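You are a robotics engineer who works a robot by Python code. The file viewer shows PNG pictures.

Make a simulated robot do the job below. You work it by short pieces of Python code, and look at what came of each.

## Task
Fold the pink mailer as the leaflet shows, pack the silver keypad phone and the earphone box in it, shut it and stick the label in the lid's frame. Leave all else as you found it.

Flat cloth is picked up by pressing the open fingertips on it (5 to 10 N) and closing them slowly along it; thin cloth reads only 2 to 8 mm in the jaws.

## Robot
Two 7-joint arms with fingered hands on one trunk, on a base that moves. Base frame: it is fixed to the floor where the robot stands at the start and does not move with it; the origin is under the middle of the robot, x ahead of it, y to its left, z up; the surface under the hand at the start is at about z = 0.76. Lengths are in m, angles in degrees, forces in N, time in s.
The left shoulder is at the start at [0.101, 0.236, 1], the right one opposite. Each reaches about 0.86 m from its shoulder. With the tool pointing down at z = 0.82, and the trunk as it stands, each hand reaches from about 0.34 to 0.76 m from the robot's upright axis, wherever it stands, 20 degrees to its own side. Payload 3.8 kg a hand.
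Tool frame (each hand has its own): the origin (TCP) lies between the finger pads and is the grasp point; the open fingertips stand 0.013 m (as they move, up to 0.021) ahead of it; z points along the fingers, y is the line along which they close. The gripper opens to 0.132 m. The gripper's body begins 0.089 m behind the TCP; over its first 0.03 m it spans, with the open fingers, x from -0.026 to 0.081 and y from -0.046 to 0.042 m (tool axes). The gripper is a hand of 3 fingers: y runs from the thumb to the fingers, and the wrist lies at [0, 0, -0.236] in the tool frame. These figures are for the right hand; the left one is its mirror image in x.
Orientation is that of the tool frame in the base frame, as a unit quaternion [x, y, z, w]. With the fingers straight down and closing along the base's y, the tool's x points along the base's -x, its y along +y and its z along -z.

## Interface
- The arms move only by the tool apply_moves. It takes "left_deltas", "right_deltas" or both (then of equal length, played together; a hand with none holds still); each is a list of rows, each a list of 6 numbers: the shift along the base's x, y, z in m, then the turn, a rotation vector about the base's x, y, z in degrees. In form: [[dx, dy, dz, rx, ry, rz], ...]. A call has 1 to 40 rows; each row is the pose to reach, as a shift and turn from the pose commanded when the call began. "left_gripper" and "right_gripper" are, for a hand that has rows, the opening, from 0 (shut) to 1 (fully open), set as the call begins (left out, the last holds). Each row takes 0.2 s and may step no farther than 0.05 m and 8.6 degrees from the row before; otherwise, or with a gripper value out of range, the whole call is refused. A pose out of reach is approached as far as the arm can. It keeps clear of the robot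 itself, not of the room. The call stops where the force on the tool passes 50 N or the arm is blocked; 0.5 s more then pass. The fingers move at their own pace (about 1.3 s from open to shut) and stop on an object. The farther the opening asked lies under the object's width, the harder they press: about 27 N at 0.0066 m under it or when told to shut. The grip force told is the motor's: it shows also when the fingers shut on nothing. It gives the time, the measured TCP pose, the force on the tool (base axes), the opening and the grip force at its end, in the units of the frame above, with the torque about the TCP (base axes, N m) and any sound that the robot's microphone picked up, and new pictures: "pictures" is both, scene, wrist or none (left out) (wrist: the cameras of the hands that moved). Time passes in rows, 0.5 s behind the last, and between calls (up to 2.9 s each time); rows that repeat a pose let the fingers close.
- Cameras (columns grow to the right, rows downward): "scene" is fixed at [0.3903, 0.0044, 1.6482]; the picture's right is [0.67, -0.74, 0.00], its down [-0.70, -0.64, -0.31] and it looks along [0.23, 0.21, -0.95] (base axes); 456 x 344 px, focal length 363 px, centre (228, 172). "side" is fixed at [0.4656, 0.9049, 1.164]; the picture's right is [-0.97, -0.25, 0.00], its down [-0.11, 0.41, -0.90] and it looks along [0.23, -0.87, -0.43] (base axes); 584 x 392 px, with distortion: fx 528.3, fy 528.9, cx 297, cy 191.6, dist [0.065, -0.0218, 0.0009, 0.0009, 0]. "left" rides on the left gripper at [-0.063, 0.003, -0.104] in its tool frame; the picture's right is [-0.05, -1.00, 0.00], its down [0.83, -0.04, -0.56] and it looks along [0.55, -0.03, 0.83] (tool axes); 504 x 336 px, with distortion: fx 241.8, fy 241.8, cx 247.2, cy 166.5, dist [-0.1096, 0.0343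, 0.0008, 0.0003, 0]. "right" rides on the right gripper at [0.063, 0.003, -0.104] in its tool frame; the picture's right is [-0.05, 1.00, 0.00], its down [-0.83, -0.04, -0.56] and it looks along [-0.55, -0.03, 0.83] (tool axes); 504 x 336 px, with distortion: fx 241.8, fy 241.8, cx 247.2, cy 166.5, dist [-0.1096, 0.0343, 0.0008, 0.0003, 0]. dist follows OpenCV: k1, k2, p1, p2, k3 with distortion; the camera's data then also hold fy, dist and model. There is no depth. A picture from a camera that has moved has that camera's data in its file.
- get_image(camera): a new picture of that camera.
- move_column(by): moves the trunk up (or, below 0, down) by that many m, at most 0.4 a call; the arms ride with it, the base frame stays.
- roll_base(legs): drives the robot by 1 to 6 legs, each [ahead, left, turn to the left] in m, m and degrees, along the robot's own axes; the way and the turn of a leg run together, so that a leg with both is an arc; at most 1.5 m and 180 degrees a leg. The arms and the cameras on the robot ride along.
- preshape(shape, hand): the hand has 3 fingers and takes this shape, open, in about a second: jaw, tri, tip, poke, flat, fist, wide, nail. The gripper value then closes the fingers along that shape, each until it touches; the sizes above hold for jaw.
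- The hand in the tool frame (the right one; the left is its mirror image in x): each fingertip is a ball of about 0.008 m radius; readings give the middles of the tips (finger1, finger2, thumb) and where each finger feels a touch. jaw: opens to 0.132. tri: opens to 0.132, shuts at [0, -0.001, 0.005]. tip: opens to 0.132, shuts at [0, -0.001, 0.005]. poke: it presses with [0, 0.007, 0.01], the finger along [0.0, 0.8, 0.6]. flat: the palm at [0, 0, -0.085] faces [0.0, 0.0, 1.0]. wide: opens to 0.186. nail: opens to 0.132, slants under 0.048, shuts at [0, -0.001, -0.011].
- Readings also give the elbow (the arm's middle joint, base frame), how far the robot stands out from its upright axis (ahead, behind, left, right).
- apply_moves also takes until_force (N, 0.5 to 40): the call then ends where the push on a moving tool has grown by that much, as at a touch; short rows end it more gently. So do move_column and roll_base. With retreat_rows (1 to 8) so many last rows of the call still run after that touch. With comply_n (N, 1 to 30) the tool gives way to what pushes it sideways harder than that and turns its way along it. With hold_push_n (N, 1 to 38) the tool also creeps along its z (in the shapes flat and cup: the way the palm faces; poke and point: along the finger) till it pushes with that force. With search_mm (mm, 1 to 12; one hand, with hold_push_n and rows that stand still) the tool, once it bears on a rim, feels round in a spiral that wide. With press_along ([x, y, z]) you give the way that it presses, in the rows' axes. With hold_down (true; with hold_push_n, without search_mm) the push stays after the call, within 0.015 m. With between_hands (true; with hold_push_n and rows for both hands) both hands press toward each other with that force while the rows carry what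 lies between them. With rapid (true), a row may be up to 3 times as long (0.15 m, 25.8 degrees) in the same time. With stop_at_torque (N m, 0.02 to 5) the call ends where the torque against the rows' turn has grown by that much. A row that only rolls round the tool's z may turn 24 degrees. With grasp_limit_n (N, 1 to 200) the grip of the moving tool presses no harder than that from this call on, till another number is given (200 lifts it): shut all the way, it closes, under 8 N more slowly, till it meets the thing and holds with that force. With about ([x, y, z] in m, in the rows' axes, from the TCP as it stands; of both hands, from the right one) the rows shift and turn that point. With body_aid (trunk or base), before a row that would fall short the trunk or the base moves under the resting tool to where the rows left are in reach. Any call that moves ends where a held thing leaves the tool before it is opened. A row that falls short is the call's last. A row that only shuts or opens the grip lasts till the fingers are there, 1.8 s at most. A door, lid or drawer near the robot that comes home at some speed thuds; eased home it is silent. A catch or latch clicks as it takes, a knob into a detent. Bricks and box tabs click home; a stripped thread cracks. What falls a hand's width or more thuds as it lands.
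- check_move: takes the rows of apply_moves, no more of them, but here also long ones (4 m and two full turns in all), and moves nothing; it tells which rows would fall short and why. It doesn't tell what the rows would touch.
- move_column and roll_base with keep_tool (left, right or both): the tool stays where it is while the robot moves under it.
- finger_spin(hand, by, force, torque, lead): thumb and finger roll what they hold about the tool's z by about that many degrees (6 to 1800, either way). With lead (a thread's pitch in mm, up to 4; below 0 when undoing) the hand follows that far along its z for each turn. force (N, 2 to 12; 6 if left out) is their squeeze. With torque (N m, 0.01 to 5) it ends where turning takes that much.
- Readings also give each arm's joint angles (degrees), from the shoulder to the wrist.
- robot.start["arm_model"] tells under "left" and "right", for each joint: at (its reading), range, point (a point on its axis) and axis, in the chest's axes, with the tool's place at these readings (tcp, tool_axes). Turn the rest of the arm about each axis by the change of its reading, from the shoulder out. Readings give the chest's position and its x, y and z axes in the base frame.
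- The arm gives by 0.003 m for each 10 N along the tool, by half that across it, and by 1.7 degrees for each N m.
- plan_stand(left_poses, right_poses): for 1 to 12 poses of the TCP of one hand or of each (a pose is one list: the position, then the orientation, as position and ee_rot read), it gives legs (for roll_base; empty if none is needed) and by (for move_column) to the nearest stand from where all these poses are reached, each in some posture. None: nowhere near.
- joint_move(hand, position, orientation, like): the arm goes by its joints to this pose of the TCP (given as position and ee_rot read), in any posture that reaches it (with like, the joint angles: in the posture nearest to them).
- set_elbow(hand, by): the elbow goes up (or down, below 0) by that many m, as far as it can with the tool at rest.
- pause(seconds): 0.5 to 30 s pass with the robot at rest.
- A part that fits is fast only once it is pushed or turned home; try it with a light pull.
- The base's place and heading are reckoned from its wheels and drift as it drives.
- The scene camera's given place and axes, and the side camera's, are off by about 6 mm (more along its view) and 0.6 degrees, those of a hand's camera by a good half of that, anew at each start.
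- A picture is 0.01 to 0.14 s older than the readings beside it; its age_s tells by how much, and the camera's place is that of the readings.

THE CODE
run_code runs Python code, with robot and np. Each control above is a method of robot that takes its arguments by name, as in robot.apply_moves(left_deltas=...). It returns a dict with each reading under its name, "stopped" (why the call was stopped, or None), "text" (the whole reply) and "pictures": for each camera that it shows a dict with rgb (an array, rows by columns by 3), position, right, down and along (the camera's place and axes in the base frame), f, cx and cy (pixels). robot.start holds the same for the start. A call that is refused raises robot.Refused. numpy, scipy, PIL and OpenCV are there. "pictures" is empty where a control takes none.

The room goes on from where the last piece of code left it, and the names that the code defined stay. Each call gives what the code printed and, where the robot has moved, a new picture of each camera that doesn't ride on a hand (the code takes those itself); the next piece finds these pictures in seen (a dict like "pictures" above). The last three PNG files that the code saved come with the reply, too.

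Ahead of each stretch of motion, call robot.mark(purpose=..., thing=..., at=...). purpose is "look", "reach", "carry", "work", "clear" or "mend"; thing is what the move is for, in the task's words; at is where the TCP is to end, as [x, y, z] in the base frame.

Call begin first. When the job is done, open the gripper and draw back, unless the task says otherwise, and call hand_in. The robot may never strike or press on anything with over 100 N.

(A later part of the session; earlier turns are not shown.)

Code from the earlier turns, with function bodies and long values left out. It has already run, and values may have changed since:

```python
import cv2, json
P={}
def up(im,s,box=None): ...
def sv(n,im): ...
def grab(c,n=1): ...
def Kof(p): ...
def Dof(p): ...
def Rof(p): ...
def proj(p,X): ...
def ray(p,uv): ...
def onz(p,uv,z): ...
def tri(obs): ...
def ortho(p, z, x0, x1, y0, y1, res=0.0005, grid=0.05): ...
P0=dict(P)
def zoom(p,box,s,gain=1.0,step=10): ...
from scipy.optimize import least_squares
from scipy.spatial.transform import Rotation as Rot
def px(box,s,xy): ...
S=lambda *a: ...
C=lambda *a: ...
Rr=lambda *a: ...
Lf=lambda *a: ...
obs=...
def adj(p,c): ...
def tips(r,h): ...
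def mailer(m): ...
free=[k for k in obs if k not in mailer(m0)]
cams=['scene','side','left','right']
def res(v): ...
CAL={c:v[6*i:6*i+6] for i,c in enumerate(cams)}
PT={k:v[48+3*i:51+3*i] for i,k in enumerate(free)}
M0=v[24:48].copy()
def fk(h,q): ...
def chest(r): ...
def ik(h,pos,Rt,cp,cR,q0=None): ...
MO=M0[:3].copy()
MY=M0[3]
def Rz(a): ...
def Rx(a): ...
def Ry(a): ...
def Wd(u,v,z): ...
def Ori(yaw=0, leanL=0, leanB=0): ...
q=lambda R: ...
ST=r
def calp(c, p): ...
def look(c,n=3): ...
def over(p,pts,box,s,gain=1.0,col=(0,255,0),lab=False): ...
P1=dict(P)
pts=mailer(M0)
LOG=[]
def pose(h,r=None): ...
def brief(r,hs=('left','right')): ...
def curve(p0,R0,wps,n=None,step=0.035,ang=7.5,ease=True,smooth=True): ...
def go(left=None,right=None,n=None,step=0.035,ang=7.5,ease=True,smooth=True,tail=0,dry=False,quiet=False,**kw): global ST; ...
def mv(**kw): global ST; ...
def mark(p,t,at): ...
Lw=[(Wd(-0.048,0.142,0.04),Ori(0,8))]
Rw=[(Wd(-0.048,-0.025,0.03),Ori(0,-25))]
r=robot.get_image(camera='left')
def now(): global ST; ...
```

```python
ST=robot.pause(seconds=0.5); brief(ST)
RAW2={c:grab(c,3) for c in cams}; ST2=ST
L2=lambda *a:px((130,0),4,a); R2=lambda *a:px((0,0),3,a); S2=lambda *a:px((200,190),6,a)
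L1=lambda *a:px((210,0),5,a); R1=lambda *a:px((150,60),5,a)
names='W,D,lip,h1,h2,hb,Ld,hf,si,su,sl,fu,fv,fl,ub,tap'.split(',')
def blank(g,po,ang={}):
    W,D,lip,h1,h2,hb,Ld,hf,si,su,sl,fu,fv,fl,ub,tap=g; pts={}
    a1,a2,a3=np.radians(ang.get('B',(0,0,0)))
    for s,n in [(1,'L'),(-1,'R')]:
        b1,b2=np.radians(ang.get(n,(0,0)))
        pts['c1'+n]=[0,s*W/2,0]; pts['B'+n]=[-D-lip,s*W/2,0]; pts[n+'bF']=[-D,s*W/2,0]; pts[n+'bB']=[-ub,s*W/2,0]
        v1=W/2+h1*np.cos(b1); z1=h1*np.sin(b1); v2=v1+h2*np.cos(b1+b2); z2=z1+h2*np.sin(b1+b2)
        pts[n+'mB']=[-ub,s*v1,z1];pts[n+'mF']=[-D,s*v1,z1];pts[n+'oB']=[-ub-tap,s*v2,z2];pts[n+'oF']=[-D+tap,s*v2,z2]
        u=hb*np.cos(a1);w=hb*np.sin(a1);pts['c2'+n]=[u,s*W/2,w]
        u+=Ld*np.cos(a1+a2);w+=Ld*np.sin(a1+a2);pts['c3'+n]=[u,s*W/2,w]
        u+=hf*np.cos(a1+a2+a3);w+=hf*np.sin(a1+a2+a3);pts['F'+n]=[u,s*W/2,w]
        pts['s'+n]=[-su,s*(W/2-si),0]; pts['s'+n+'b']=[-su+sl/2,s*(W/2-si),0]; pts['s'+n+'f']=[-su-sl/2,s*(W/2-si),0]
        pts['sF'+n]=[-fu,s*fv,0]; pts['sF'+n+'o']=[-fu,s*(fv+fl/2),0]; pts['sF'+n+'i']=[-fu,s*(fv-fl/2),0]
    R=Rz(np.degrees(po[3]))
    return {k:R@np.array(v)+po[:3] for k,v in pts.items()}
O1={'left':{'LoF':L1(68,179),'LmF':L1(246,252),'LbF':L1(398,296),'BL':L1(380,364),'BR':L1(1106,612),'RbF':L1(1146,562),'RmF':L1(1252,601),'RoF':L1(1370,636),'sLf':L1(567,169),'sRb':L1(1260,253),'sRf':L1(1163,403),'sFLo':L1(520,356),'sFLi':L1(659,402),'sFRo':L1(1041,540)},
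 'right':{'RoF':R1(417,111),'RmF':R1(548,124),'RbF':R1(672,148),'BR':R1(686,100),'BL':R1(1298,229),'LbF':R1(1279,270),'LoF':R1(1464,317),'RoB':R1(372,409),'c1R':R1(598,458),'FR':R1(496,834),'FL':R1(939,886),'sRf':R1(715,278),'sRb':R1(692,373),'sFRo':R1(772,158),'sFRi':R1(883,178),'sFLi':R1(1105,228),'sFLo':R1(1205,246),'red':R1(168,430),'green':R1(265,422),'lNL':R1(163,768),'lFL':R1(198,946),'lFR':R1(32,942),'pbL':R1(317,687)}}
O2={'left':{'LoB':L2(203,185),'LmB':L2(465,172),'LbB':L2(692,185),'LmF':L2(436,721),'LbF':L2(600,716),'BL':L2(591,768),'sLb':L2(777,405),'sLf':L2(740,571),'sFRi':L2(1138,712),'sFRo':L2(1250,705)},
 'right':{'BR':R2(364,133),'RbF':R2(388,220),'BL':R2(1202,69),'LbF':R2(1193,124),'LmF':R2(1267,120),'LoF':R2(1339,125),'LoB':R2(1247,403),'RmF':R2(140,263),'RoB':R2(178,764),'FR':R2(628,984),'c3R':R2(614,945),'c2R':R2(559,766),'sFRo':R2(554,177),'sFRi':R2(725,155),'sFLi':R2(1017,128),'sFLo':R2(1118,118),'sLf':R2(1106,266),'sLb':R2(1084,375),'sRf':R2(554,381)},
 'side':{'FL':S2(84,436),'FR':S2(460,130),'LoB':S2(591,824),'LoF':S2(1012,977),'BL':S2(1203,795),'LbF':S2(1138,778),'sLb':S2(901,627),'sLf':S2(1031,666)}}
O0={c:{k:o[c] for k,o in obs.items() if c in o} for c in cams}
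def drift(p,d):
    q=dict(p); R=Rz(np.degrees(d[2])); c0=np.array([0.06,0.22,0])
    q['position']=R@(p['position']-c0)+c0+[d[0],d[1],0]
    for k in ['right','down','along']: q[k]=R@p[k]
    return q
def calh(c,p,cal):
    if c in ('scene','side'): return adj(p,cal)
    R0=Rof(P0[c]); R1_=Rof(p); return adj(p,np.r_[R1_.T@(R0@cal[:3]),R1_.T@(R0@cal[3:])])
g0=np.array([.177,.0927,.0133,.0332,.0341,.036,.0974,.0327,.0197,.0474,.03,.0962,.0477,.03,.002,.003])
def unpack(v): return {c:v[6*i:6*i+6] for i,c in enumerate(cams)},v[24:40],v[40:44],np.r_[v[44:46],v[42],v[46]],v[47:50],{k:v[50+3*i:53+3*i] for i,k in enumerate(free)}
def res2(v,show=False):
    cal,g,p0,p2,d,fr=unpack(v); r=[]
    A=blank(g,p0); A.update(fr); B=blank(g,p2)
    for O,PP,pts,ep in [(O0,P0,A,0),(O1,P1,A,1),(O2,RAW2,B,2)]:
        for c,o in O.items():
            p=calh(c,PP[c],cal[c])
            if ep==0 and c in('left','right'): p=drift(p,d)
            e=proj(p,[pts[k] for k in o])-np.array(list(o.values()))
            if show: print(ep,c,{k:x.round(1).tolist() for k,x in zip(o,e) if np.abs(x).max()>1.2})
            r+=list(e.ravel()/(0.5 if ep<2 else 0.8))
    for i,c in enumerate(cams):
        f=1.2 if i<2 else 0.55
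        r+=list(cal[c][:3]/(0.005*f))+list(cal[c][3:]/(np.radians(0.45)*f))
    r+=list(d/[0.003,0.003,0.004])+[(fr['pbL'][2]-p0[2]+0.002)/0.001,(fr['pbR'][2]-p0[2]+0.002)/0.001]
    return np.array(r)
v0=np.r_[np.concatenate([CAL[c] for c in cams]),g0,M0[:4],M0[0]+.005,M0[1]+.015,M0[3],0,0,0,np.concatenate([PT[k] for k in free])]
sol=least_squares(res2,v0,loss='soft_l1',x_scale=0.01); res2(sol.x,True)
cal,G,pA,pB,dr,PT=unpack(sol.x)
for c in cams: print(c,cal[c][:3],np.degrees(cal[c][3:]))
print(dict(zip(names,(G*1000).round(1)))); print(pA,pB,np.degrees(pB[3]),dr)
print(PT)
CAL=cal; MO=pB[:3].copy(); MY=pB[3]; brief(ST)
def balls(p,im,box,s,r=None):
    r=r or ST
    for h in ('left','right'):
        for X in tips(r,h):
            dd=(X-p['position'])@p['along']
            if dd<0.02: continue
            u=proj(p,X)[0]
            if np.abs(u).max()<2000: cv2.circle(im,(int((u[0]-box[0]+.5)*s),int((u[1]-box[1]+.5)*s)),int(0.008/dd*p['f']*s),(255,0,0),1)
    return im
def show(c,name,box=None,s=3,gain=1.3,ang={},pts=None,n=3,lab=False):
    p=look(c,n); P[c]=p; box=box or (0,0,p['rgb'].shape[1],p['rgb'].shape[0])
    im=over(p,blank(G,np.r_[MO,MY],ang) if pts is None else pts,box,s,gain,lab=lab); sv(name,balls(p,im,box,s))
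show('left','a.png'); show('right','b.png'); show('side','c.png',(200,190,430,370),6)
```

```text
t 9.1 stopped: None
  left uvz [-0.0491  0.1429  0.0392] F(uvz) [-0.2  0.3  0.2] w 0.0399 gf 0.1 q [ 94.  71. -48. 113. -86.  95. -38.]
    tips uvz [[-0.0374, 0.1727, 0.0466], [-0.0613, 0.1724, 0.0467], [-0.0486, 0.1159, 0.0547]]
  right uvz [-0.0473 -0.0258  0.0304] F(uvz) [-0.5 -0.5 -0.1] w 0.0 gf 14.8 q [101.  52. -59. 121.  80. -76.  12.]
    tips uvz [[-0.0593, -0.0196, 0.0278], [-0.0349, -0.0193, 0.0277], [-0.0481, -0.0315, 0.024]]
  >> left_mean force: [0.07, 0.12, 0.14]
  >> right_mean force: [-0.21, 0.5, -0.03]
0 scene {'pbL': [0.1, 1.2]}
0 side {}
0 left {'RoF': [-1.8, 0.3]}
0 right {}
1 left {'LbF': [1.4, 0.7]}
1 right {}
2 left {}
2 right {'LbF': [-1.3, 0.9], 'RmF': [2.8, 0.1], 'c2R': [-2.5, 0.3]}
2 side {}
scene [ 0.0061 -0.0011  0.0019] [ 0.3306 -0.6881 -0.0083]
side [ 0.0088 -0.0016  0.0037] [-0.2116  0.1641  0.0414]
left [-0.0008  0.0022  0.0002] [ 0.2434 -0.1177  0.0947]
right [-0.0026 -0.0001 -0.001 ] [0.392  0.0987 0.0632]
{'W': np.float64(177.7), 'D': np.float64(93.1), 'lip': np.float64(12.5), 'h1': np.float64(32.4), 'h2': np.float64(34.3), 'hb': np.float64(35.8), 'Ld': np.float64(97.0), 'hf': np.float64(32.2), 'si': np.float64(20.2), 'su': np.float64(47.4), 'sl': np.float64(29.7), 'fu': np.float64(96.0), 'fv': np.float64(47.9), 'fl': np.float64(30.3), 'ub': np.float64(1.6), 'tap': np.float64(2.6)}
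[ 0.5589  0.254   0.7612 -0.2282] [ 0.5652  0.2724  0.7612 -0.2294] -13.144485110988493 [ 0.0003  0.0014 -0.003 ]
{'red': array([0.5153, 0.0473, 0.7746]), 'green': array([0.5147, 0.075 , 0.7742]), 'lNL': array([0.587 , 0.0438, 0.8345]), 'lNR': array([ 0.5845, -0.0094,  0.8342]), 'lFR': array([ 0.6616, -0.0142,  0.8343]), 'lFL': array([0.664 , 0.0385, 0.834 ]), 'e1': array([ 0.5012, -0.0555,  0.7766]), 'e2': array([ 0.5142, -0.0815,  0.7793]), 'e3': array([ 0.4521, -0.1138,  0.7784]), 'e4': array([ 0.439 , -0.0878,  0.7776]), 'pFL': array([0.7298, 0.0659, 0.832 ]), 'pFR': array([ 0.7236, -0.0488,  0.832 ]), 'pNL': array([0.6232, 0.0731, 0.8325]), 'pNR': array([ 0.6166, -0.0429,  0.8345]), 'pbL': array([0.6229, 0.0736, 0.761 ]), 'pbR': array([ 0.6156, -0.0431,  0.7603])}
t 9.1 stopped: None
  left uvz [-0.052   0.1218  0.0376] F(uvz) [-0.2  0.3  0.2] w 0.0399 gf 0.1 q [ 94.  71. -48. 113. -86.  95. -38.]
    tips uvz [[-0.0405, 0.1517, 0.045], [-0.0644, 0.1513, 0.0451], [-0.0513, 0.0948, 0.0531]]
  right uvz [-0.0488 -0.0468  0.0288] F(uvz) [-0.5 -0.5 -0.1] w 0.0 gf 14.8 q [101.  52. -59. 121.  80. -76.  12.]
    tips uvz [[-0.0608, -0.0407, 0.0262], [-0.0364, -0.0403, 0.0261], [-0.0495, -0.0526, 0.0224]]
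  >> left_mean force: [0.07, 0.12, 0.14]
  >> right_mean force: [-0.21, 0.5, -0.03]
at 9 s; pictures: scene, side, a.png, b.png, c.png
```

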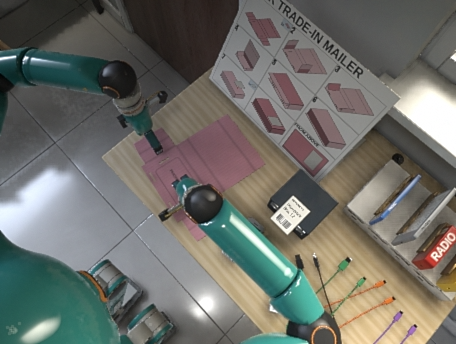

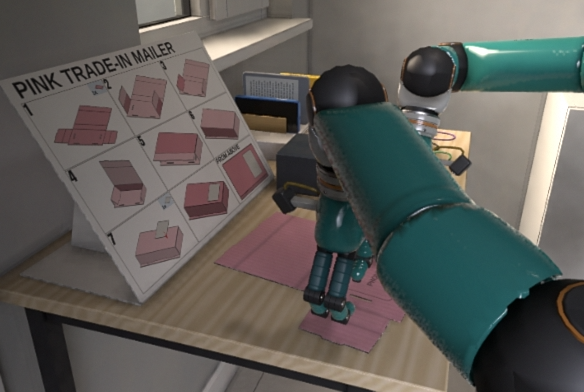

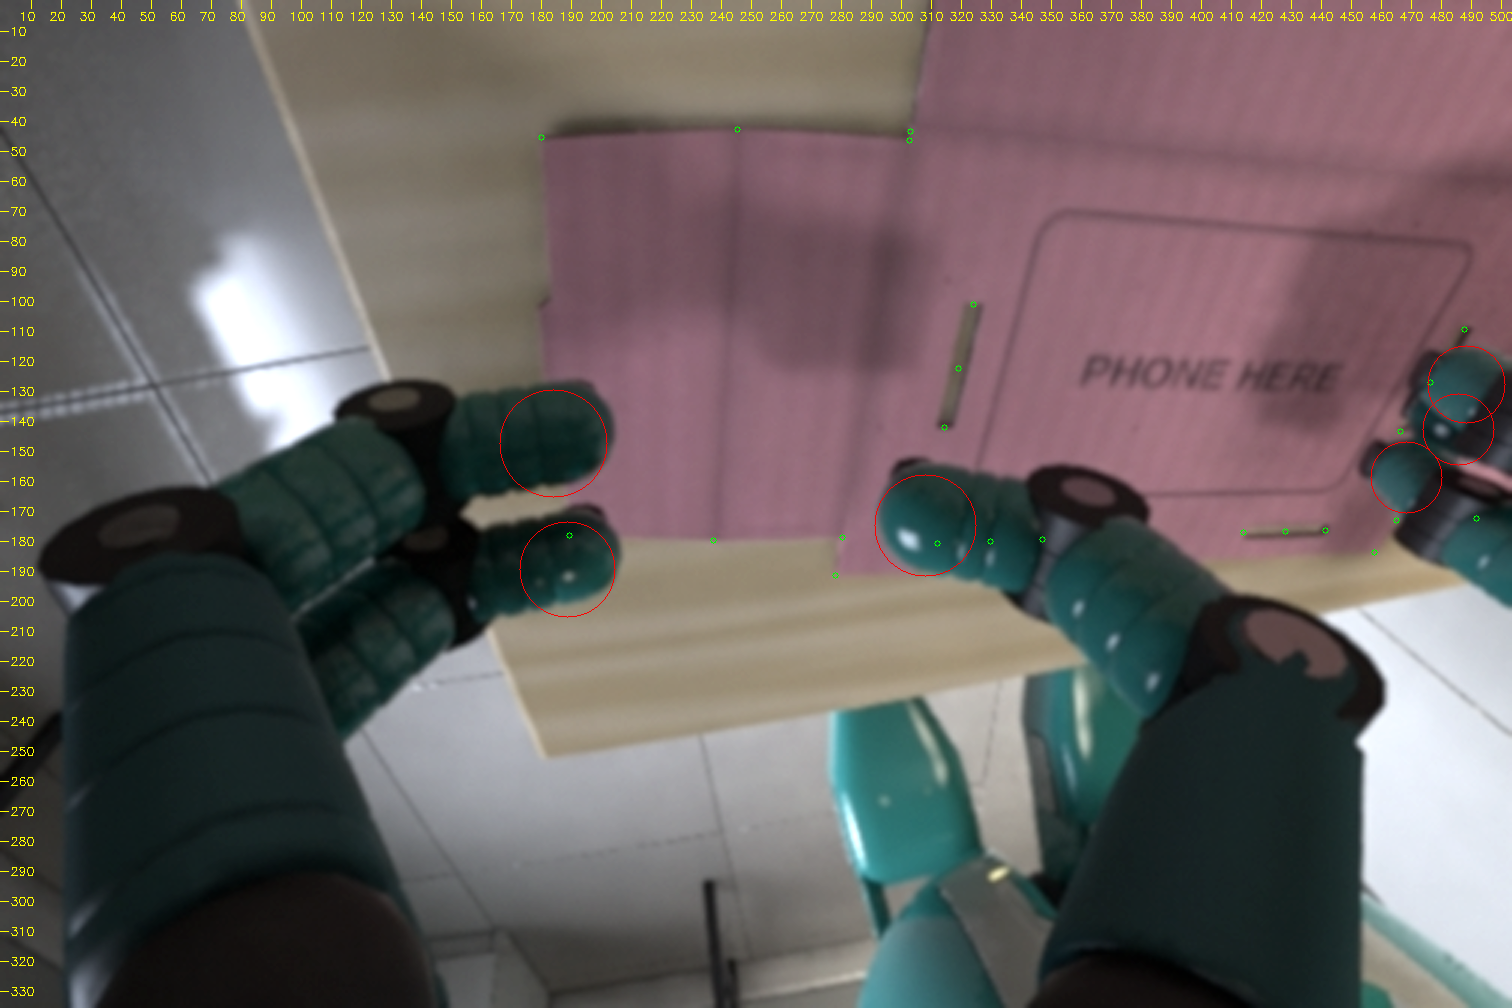

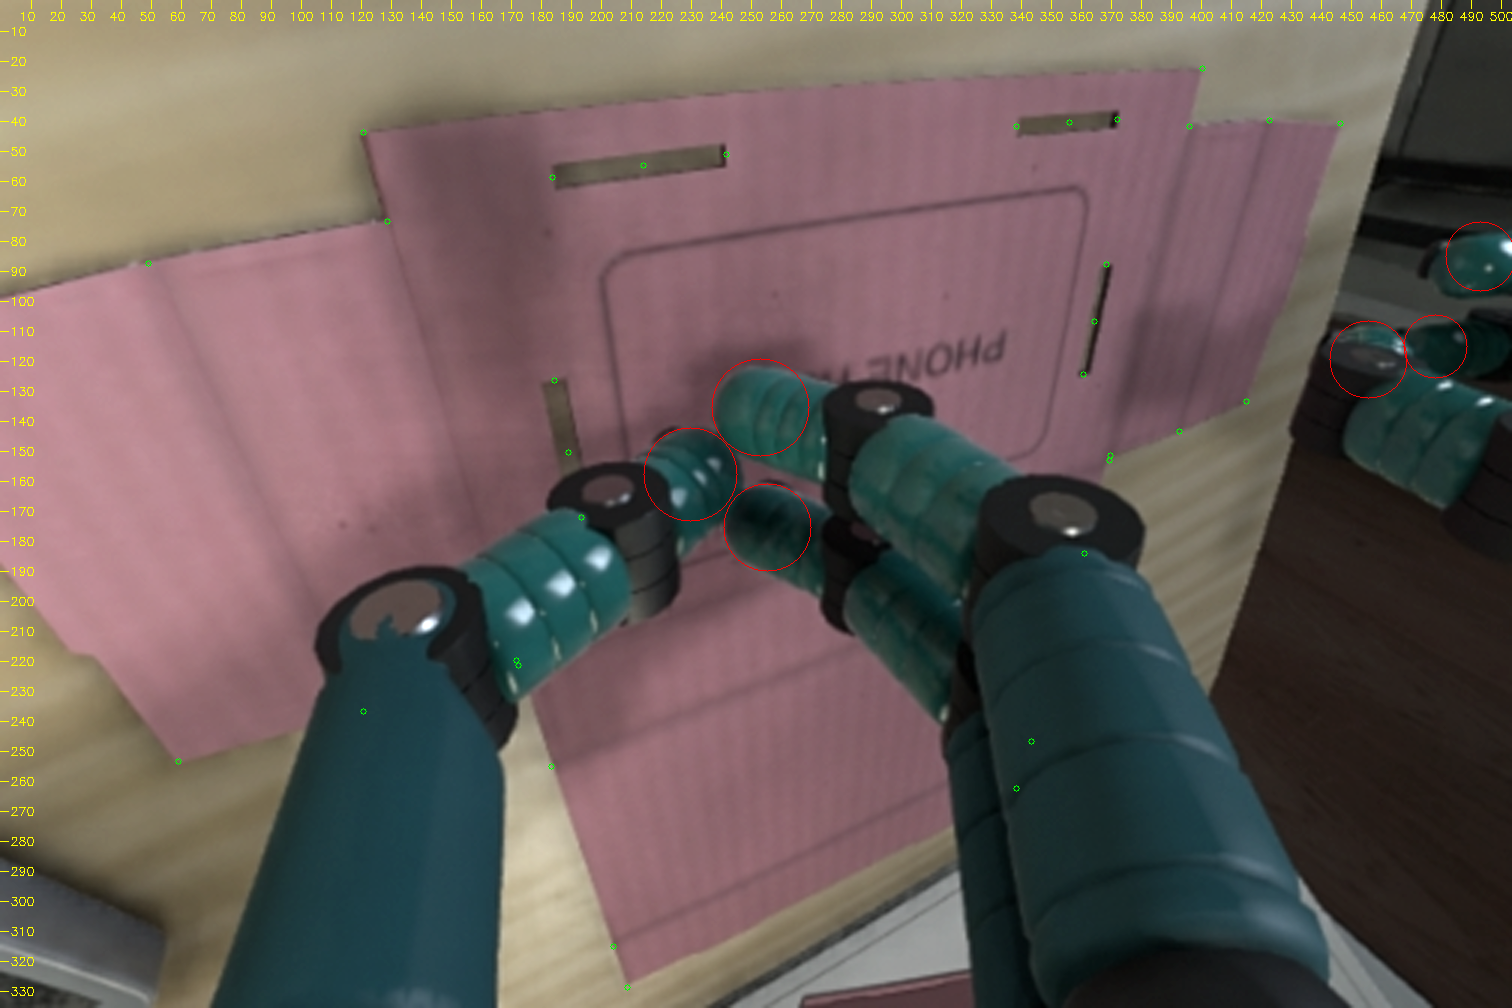

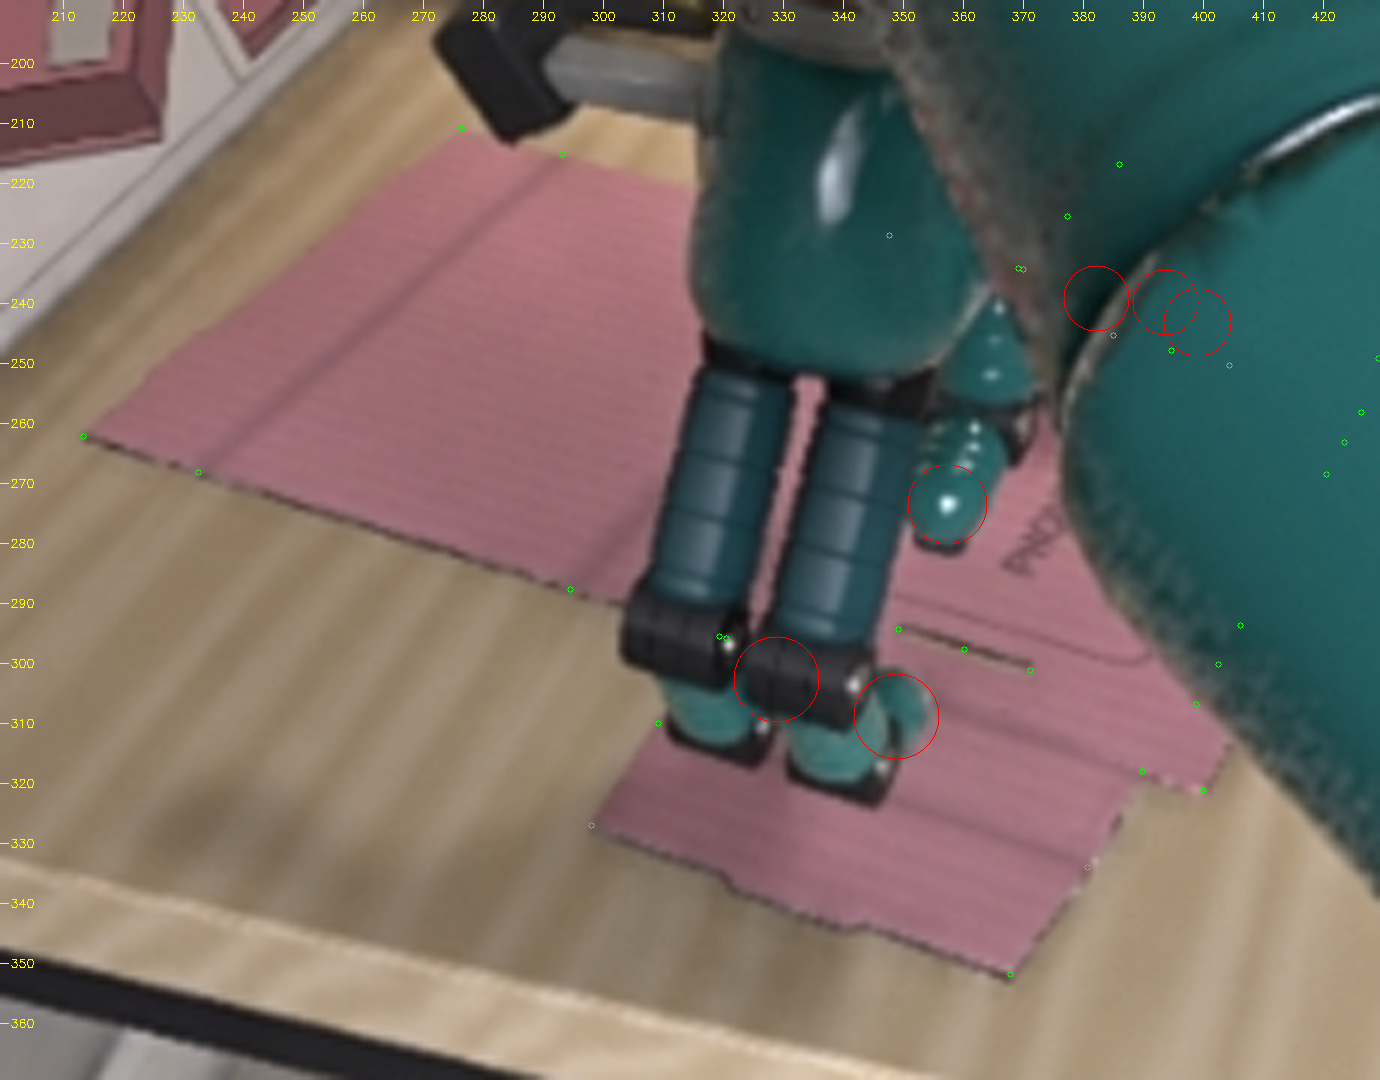

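```python
def intool(h,uv,x,r=None,p=None):
    p=p or P[h]; pp,R=pose(h,r); o=R.T@(p['position']-pp); d=R.T@ray(p,uv)[0]
    return o+d*(x-o[0])/d[0]
print(ST['left_fingertips'])
for n,uv,x in [('DIP',(397,399),-0.0134-0.009),('PIP',(140,525),-0.0134-0.011),('tDIP',(1088,490),-0.009),('tPIP',(1284,643),-0.011),('nail',(590,383),-0.0134-0.005),('tnail',(897,464),-0.005)]:
    print(n,intool('left',R2(*uv),x))
print(ST['right_fingertips'])
for n,uv,x in [('DIP',(877,401),0.012+0.009),('PIP',(1063,512),0.012+0.011),('tDIP',(608,490),0.009),('tPIP',(398,612),0.011)]:
    print(n,intool('right',R2(*uv),x))
p=look('left',10); sv('a.png',zoom(p,(140,110,340,215),8,1.8))
p=look('right',10); sv('b.png',zoom(p,(420,60,504,150),12,1.8))
p=look('left',10); sv('c.png',zoom(p,(430,100,504,190),12,1.8))
```

```text
[[-0.0119, 0.0285, -0.0113], [0.012, 0.0283, -0.0114], [-0.0004, -0.0289, -0.0117]]
DIP [-0.0224  0.0466 -0.0197]
PIP [-0.0244  0.0585 -0.052 ]
tDIP [-0.009  -0.0527 -0.0125]
tPIP [-0.011  -0.0623 -0.0473]
nail [-0.0184  0.0241 -0.0039]
tnail [-0.005  -0.0255 -0.0007]
[[0.012, 0.0045, 0.005], [-0.0124, 0.0047, 0.0053], [0.0008, -0.0079, 0.0034]]
DIP [ 0.021   0.0201 -0.0131]
PIP [ 0.023   0.0337 -0.0438]
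tDIP [ 0.009  -0.0183 -0.0134]
tPIP [ 0.011  -0.0386 -0.0408]
at 9 s; pictures: a.png, b.png, c.png
```

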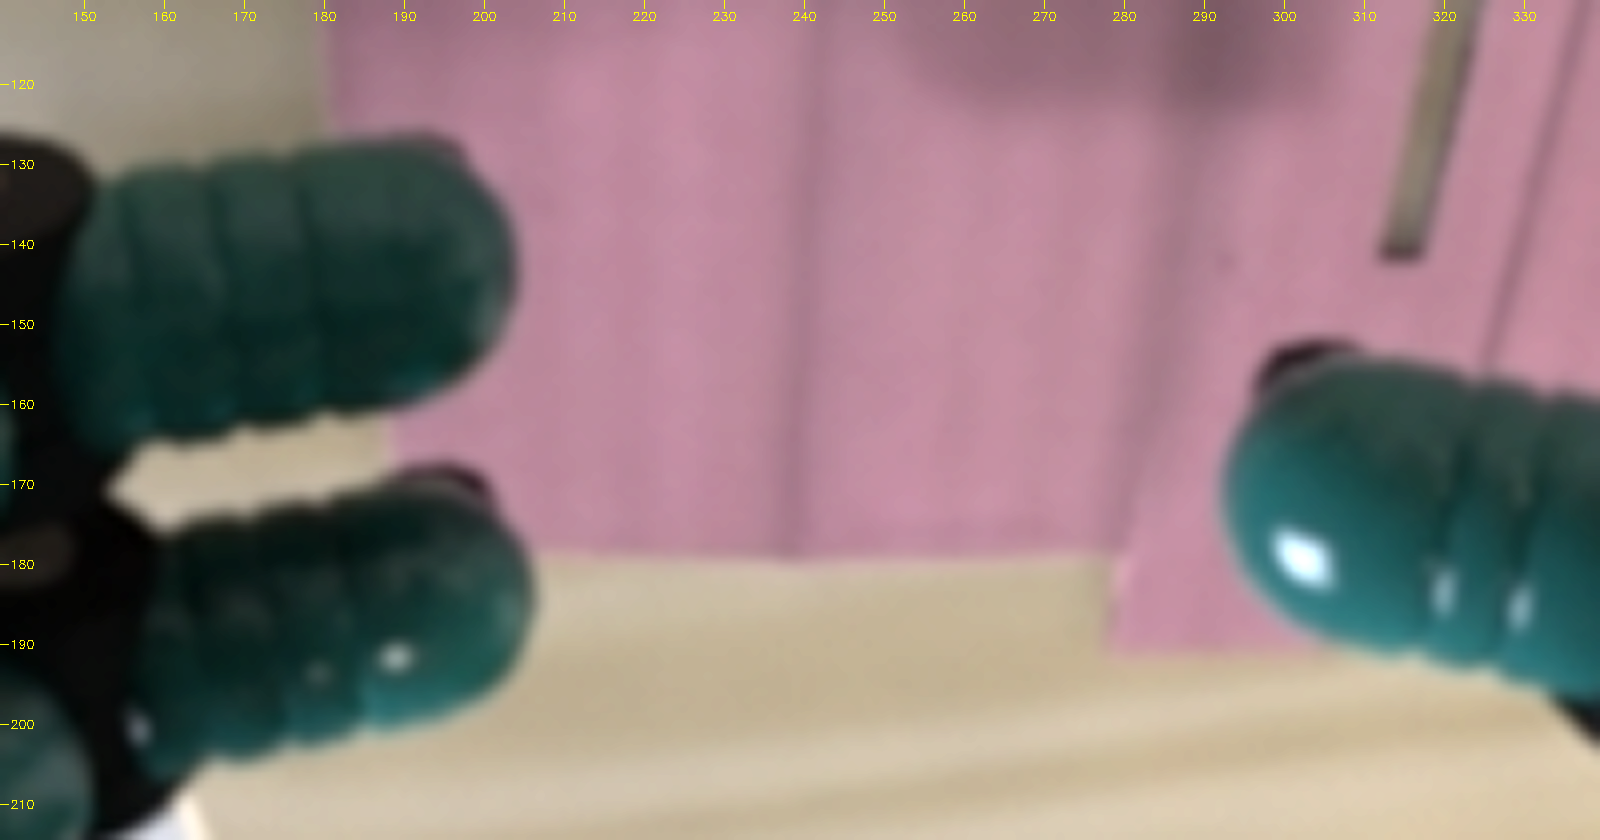

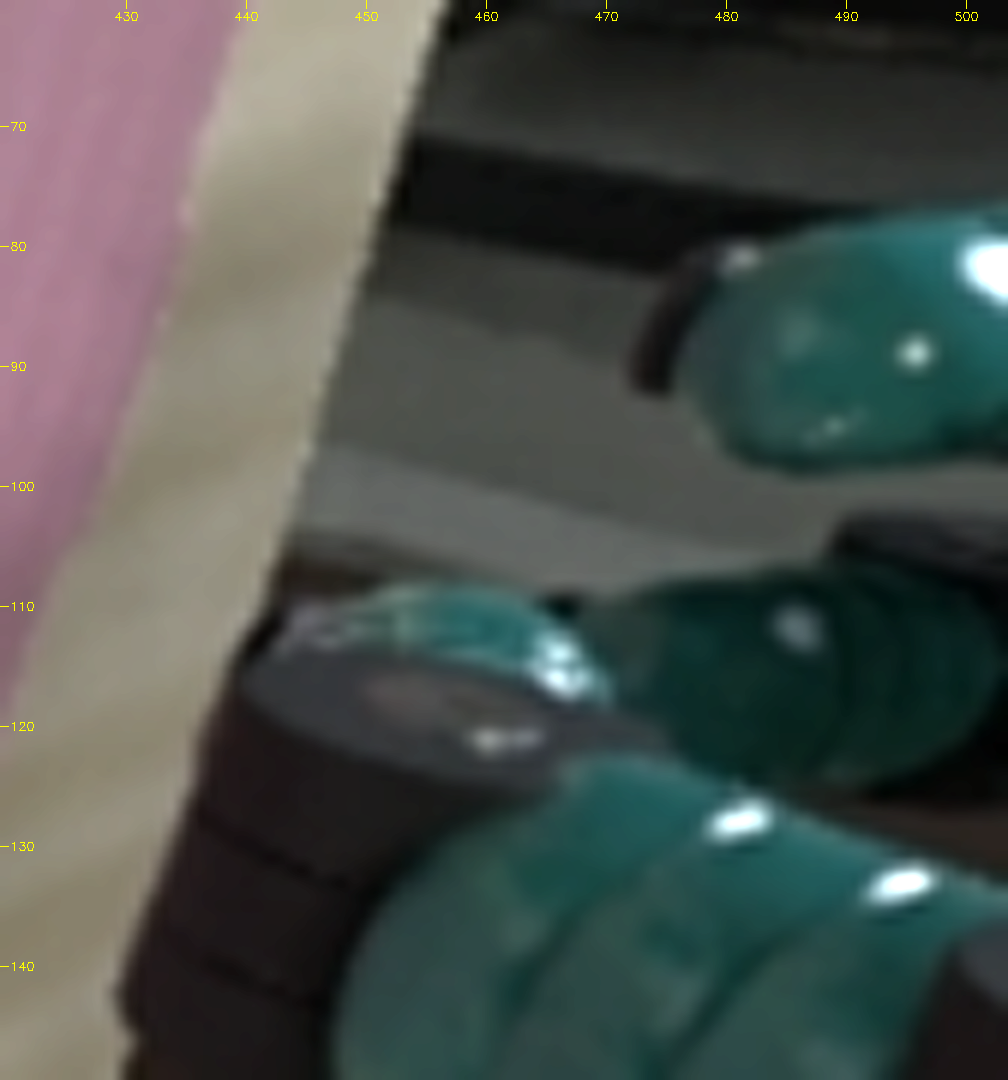

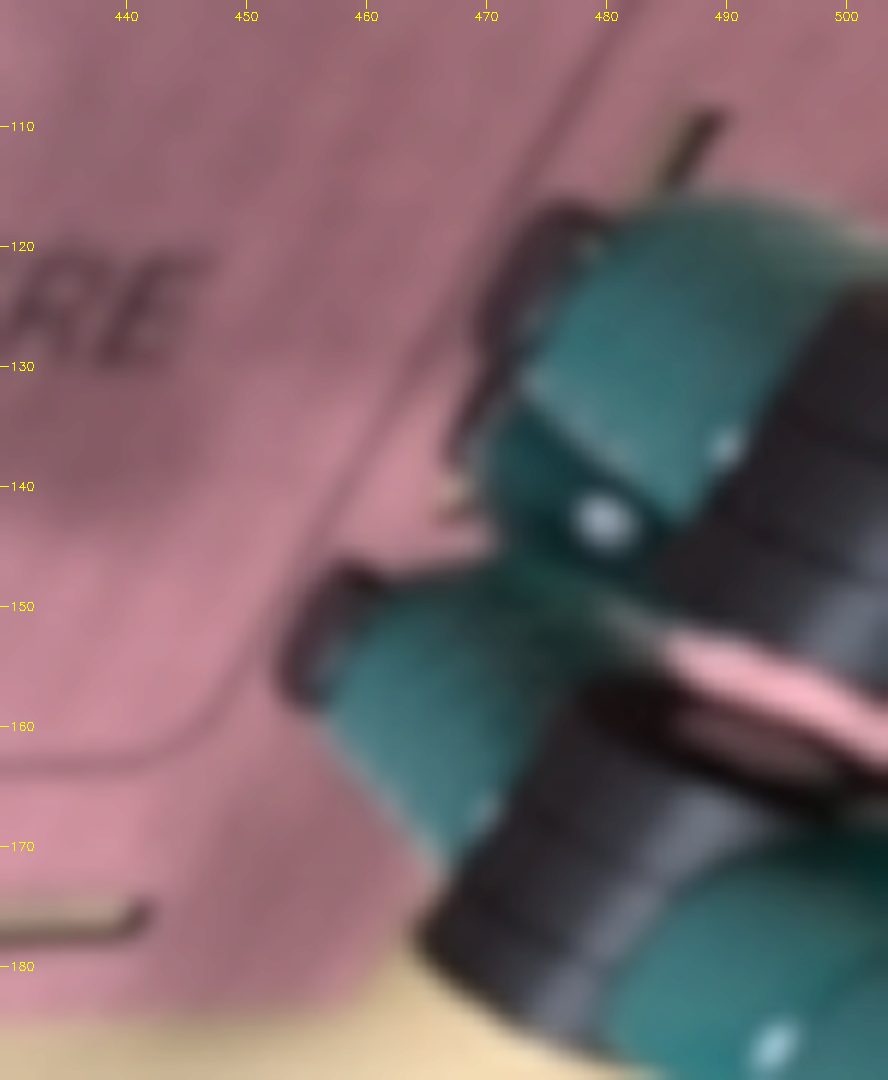

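```python
def at(off,uvz,R): return (Wd(*uvz)-R@np.array(off),R)
FB=np.array([0,0.0284,-0.0113])  # middle of the two finger balls, nail shape at 0.04
TBR=np.array(ST['right_fingertips'][2])
Lw=[at(FB,(-0.0474,0.169,0.028),Ori(0,7)),at(FB,(-0.0474,0.170,0.0115),Ori(0,7))]
Rw=[at(TBR,(-0.0474,-0.035,0.0115),Ori(0,-25))]
mark('reach','pink mailer',Lw[-1][0])
go(left=Lw,right=Rw,step=0.015)
mark('work','pink mailer',Rw[-1][0]-[0,0,0.003])
mv(right_deltas=[[0]*6]*5,hold_push_n=10,press_along=[0,0,-1],hold_down=True)
mark('reach','pink mailer left flap',Lw[-1][0]-[0,0,0.004])
mv(left_deltas=[[0,0,-0.002*i,0,0,0] for i in range(1,5)],until_force=2)
show('left','a.png'); show('right','b.png')
```

```text
t 11.2 stopped: None
  left uvz [-0.0467  0.1393  0.0035] F(uvz) [ 0.7  1.2 -0.3] w 0.0399 gf 0.0 q [ 90.  71. -50. 111. -89.  92. -43.]
    tips uvz [[-0.0346, 0.1689, 0.0112], [-0.0585, 0.1689, 0.0113], [-0.0464, 0.1121, 0.0188]]
  right uvz [-0.0456 -0.0295  0.0164] F(uvz) [ 0.5  0.  -0.3] w 0.0 gf 20.1 q [101.  49. -60. 118.  78. -75.  12.]
    tips uvz [[-0.0575, -0.0281, 0.0132], [-0.0336, -0.0287, 0.0144], [-0.0458, -0.0323, 0.014]]
  >> left joints allow a turn about the tool's z of: [120.0, -210.0]
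  >> right joints allow a turn about the tool's z of: [170.0, -180.0]
t 12.5 stopped: None
  left uvz [-0.0478  0.1393  0.0036] F(uvz) [-0.5 -0.   0.4] w 0.0399 gf 0.0 q [ 90.  71. -50. 112. -89.  92. -43.]
    tips uvz [[-0.0357, 0.1689, 0.0113], [-0.0596, 0.1688, 0.0114], [-0.0475, 0.112, 0.0189]]
  right uvz [-0.0452 -0.0282  0.014 ] F(uvz) [-0.8 -1.7 10.8] w 0.0 gf 19.8 q [100.  49. -60. 118.  77. -75.  12.]
    tips uvz [[-0.0572, -0.0261, 0.0103], [-0.0333, -0.0273, 0.0108], [-0.0454, -0.0303, 0.0124]]
  >> left_mean force: [-0.17, 0.01, -0.25]
  >> right_mean force: [-0.12, -0.54, 7.1]
  >> right_still pressing with: 10
  >> right joints allow a turn about the tool's z of: [180.0, -180.0]
t 13.9 stopped: stopped in row 4 (left hand): the force on the tool changed by as much as was asked; the commanded pose now lies on the row's line, as far along as the tool got
  left uvz [-0.0485  0.1402 -0.0006] F(uvz) [0.6 0.9 1.2] w 0.0405 gf 0.0 q [ 90.  71. -50. 112. -90.  91. -43.]
    tips uvz [[-0.0365, 0.1699, 0.0071], [-0.0604, 0.1698, 0.0072], [-0.0482, 0.113, 0.0147]]
  right uvz [-0.0452 -0.0282  0.014 ] F(uvz) [ 0.3 -1.2  9.9] w 0.0 gf 19.9 q [100.  49. -60. 118.  77. -75.  12.]
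    tips uvz [[-0.0572, -0.0261, 0.0103], [-0.0333, -0.0273, 0.0108], [-0.0454, -0.0303, 0.0124]]
  >> left_touch: [[-0.0119, 0.0289, -0.0033], -, -]
  >> right_still pressing with: 10
  >> left joints allow a turn about the tool's z of: [120.0, -210.0]
  >> stopped in row 4 (left hand): the force on the tool changed by as much as was asked; the commanded pose now lies on the row's line, as far along as the tool got
at 14 s; pictures: scene, side, a.png, b.png
```

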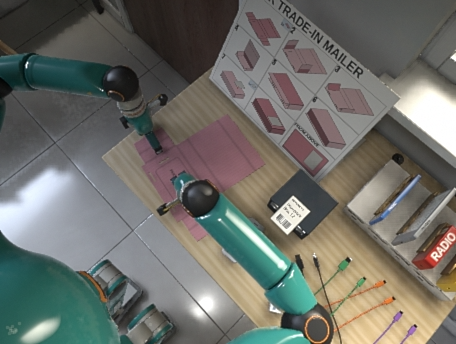

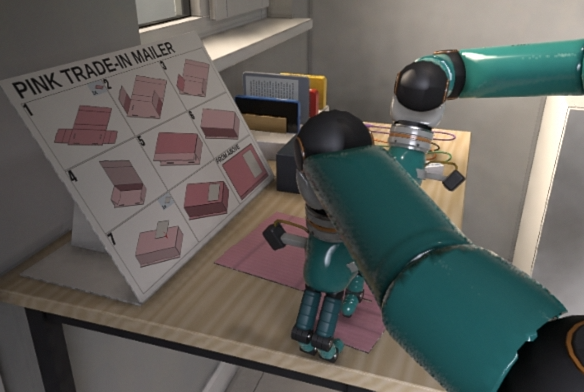

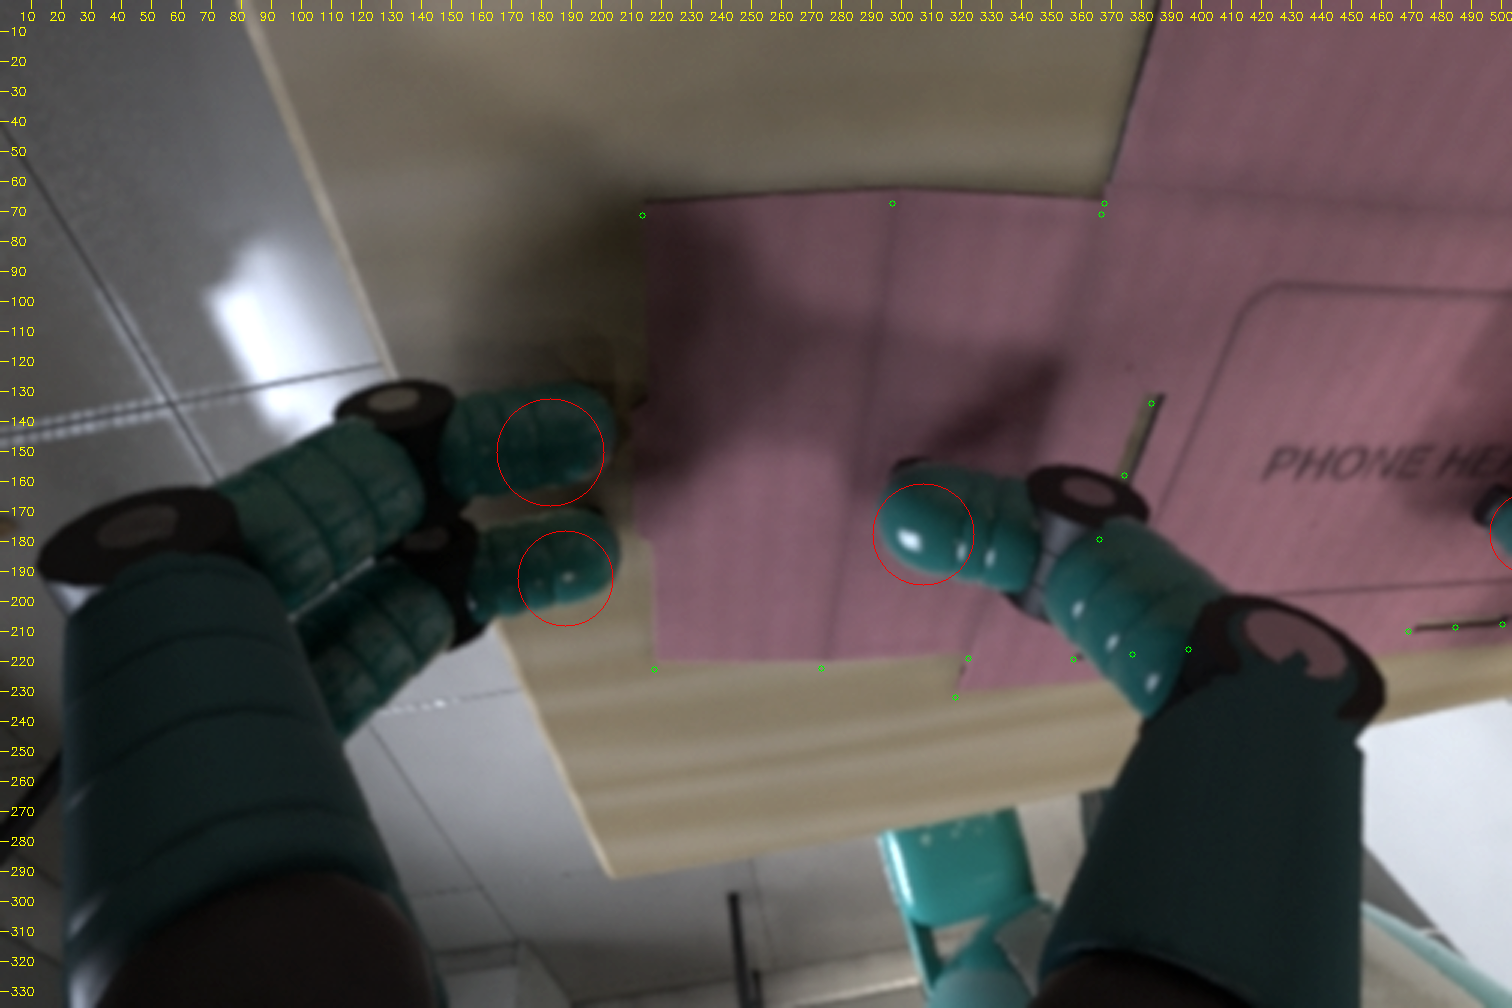

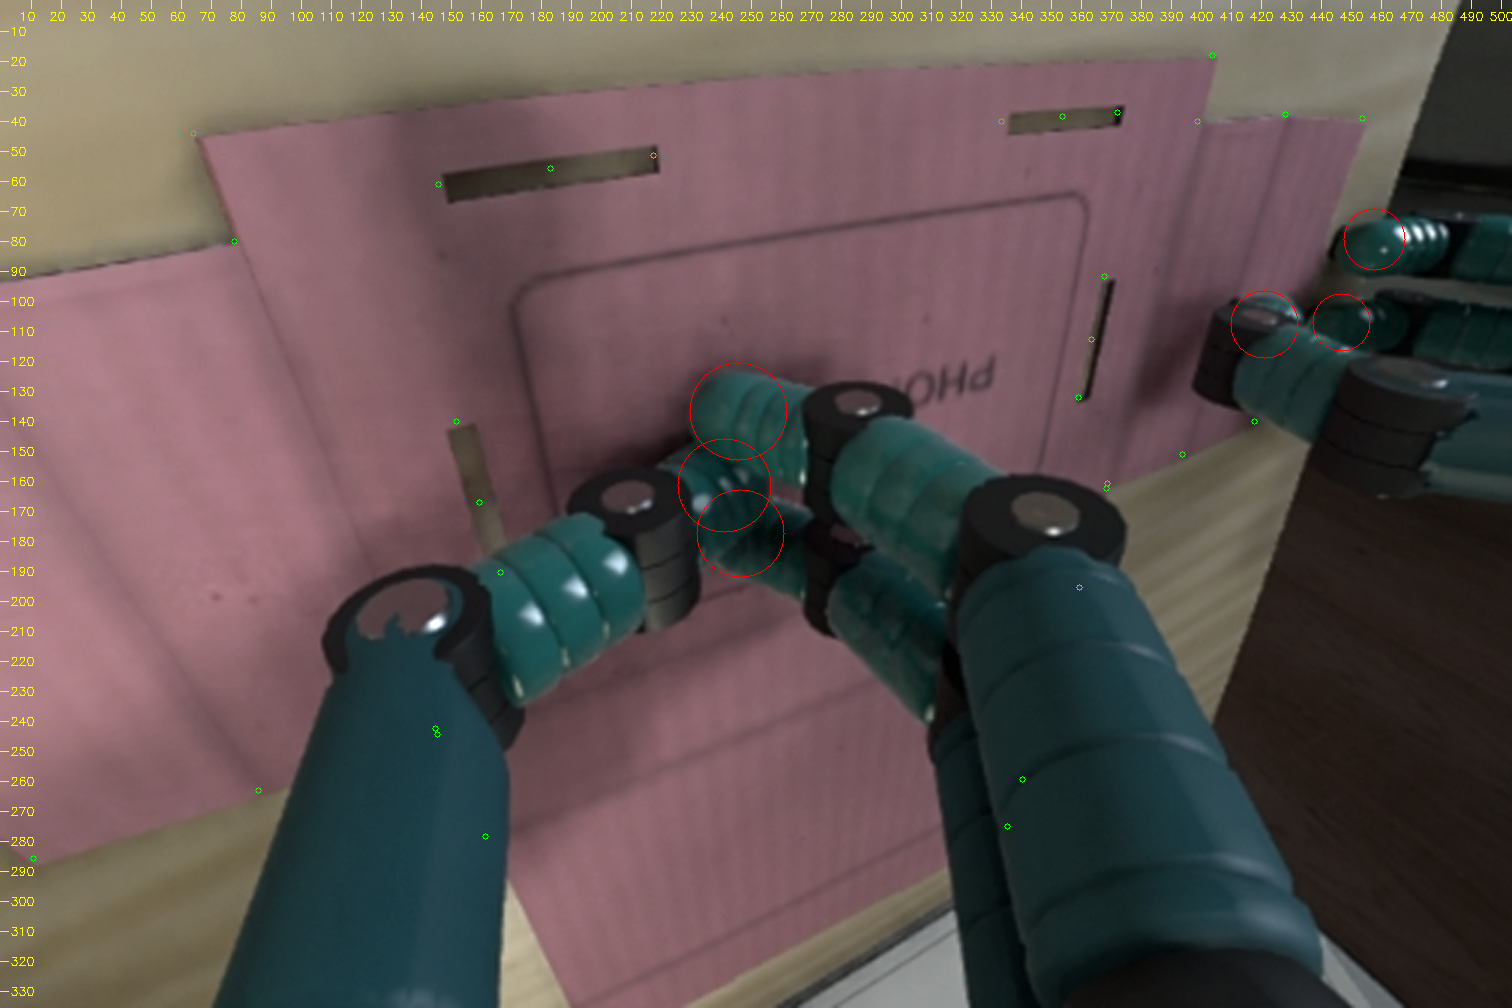

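```python
def dW(du,dv,dz): return Rz(np.degrees(MY))@np.array([du,dv,dz])
def line(d,n,rot=(0,0,0)): return [[float(x) for x in np.r_[np.array(d)*i/n,np.array(rot)*i/n]] for i in range(1,n+1)]
mark('work','pink mailer left flap',pose('left')[0]+dW(0,-0.013,0))
mv(left_deltas=line(dW(0,-0.013,0),6),hold_push_n=3,press_along=[0,0,-1],until_force=6)
show('left','a.png',(130,40,400,250),5,1.8); show('right','b.png',(330,0,504,180),6,1.6)
```

```text
t 15.5 stopped: stopped in row 6 (left hand): the force on the tool changed by as much as was asked; the commanded pose now lies on the row's line, as far along as the tool got
  left uvz [-0.0488  0.1337  0.0003] F(uvz) [0.4 2.8 0.1] w 0.0408 gf 0.0 q [ 90.  70. -50. 112. -90.  92. -42.]
    tips uvz [[-0.0363, 0.1636, 0.0063], [-0.0596, 0.1645, 0.0078], [-0.0485, 0.1063, 0.0153]]
  right uvz [-0.0452 -0.0282  0.014 ] F(uvz) [-0.  -1.7 10.4] w 0.0 gf 20.3 q [100.  49. -60. 118.  77. -75.  12.]
    tips uvz [[-0.0572, -0.0261, 0.0103], [-0.0333, -0.0273, 0.0108], [-0.0454, -0.0303, 0.0124]]
  >> left_touch: [[-0.0098, 0.025, -0.0032], [0.0092, 0.0248, -0.0034], -]
  >> right_still pressing with: 10
  >> left joints allow a turn about the tool's z of: [130.0, -210.0]
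  >> stopped in row 6 (left hand): the force on the tool changed by as much as was asked; the commanded pose now lies on the row's line, as far along as the tool got
at 15 s; pictures: scene, side, a.png, b.png
```

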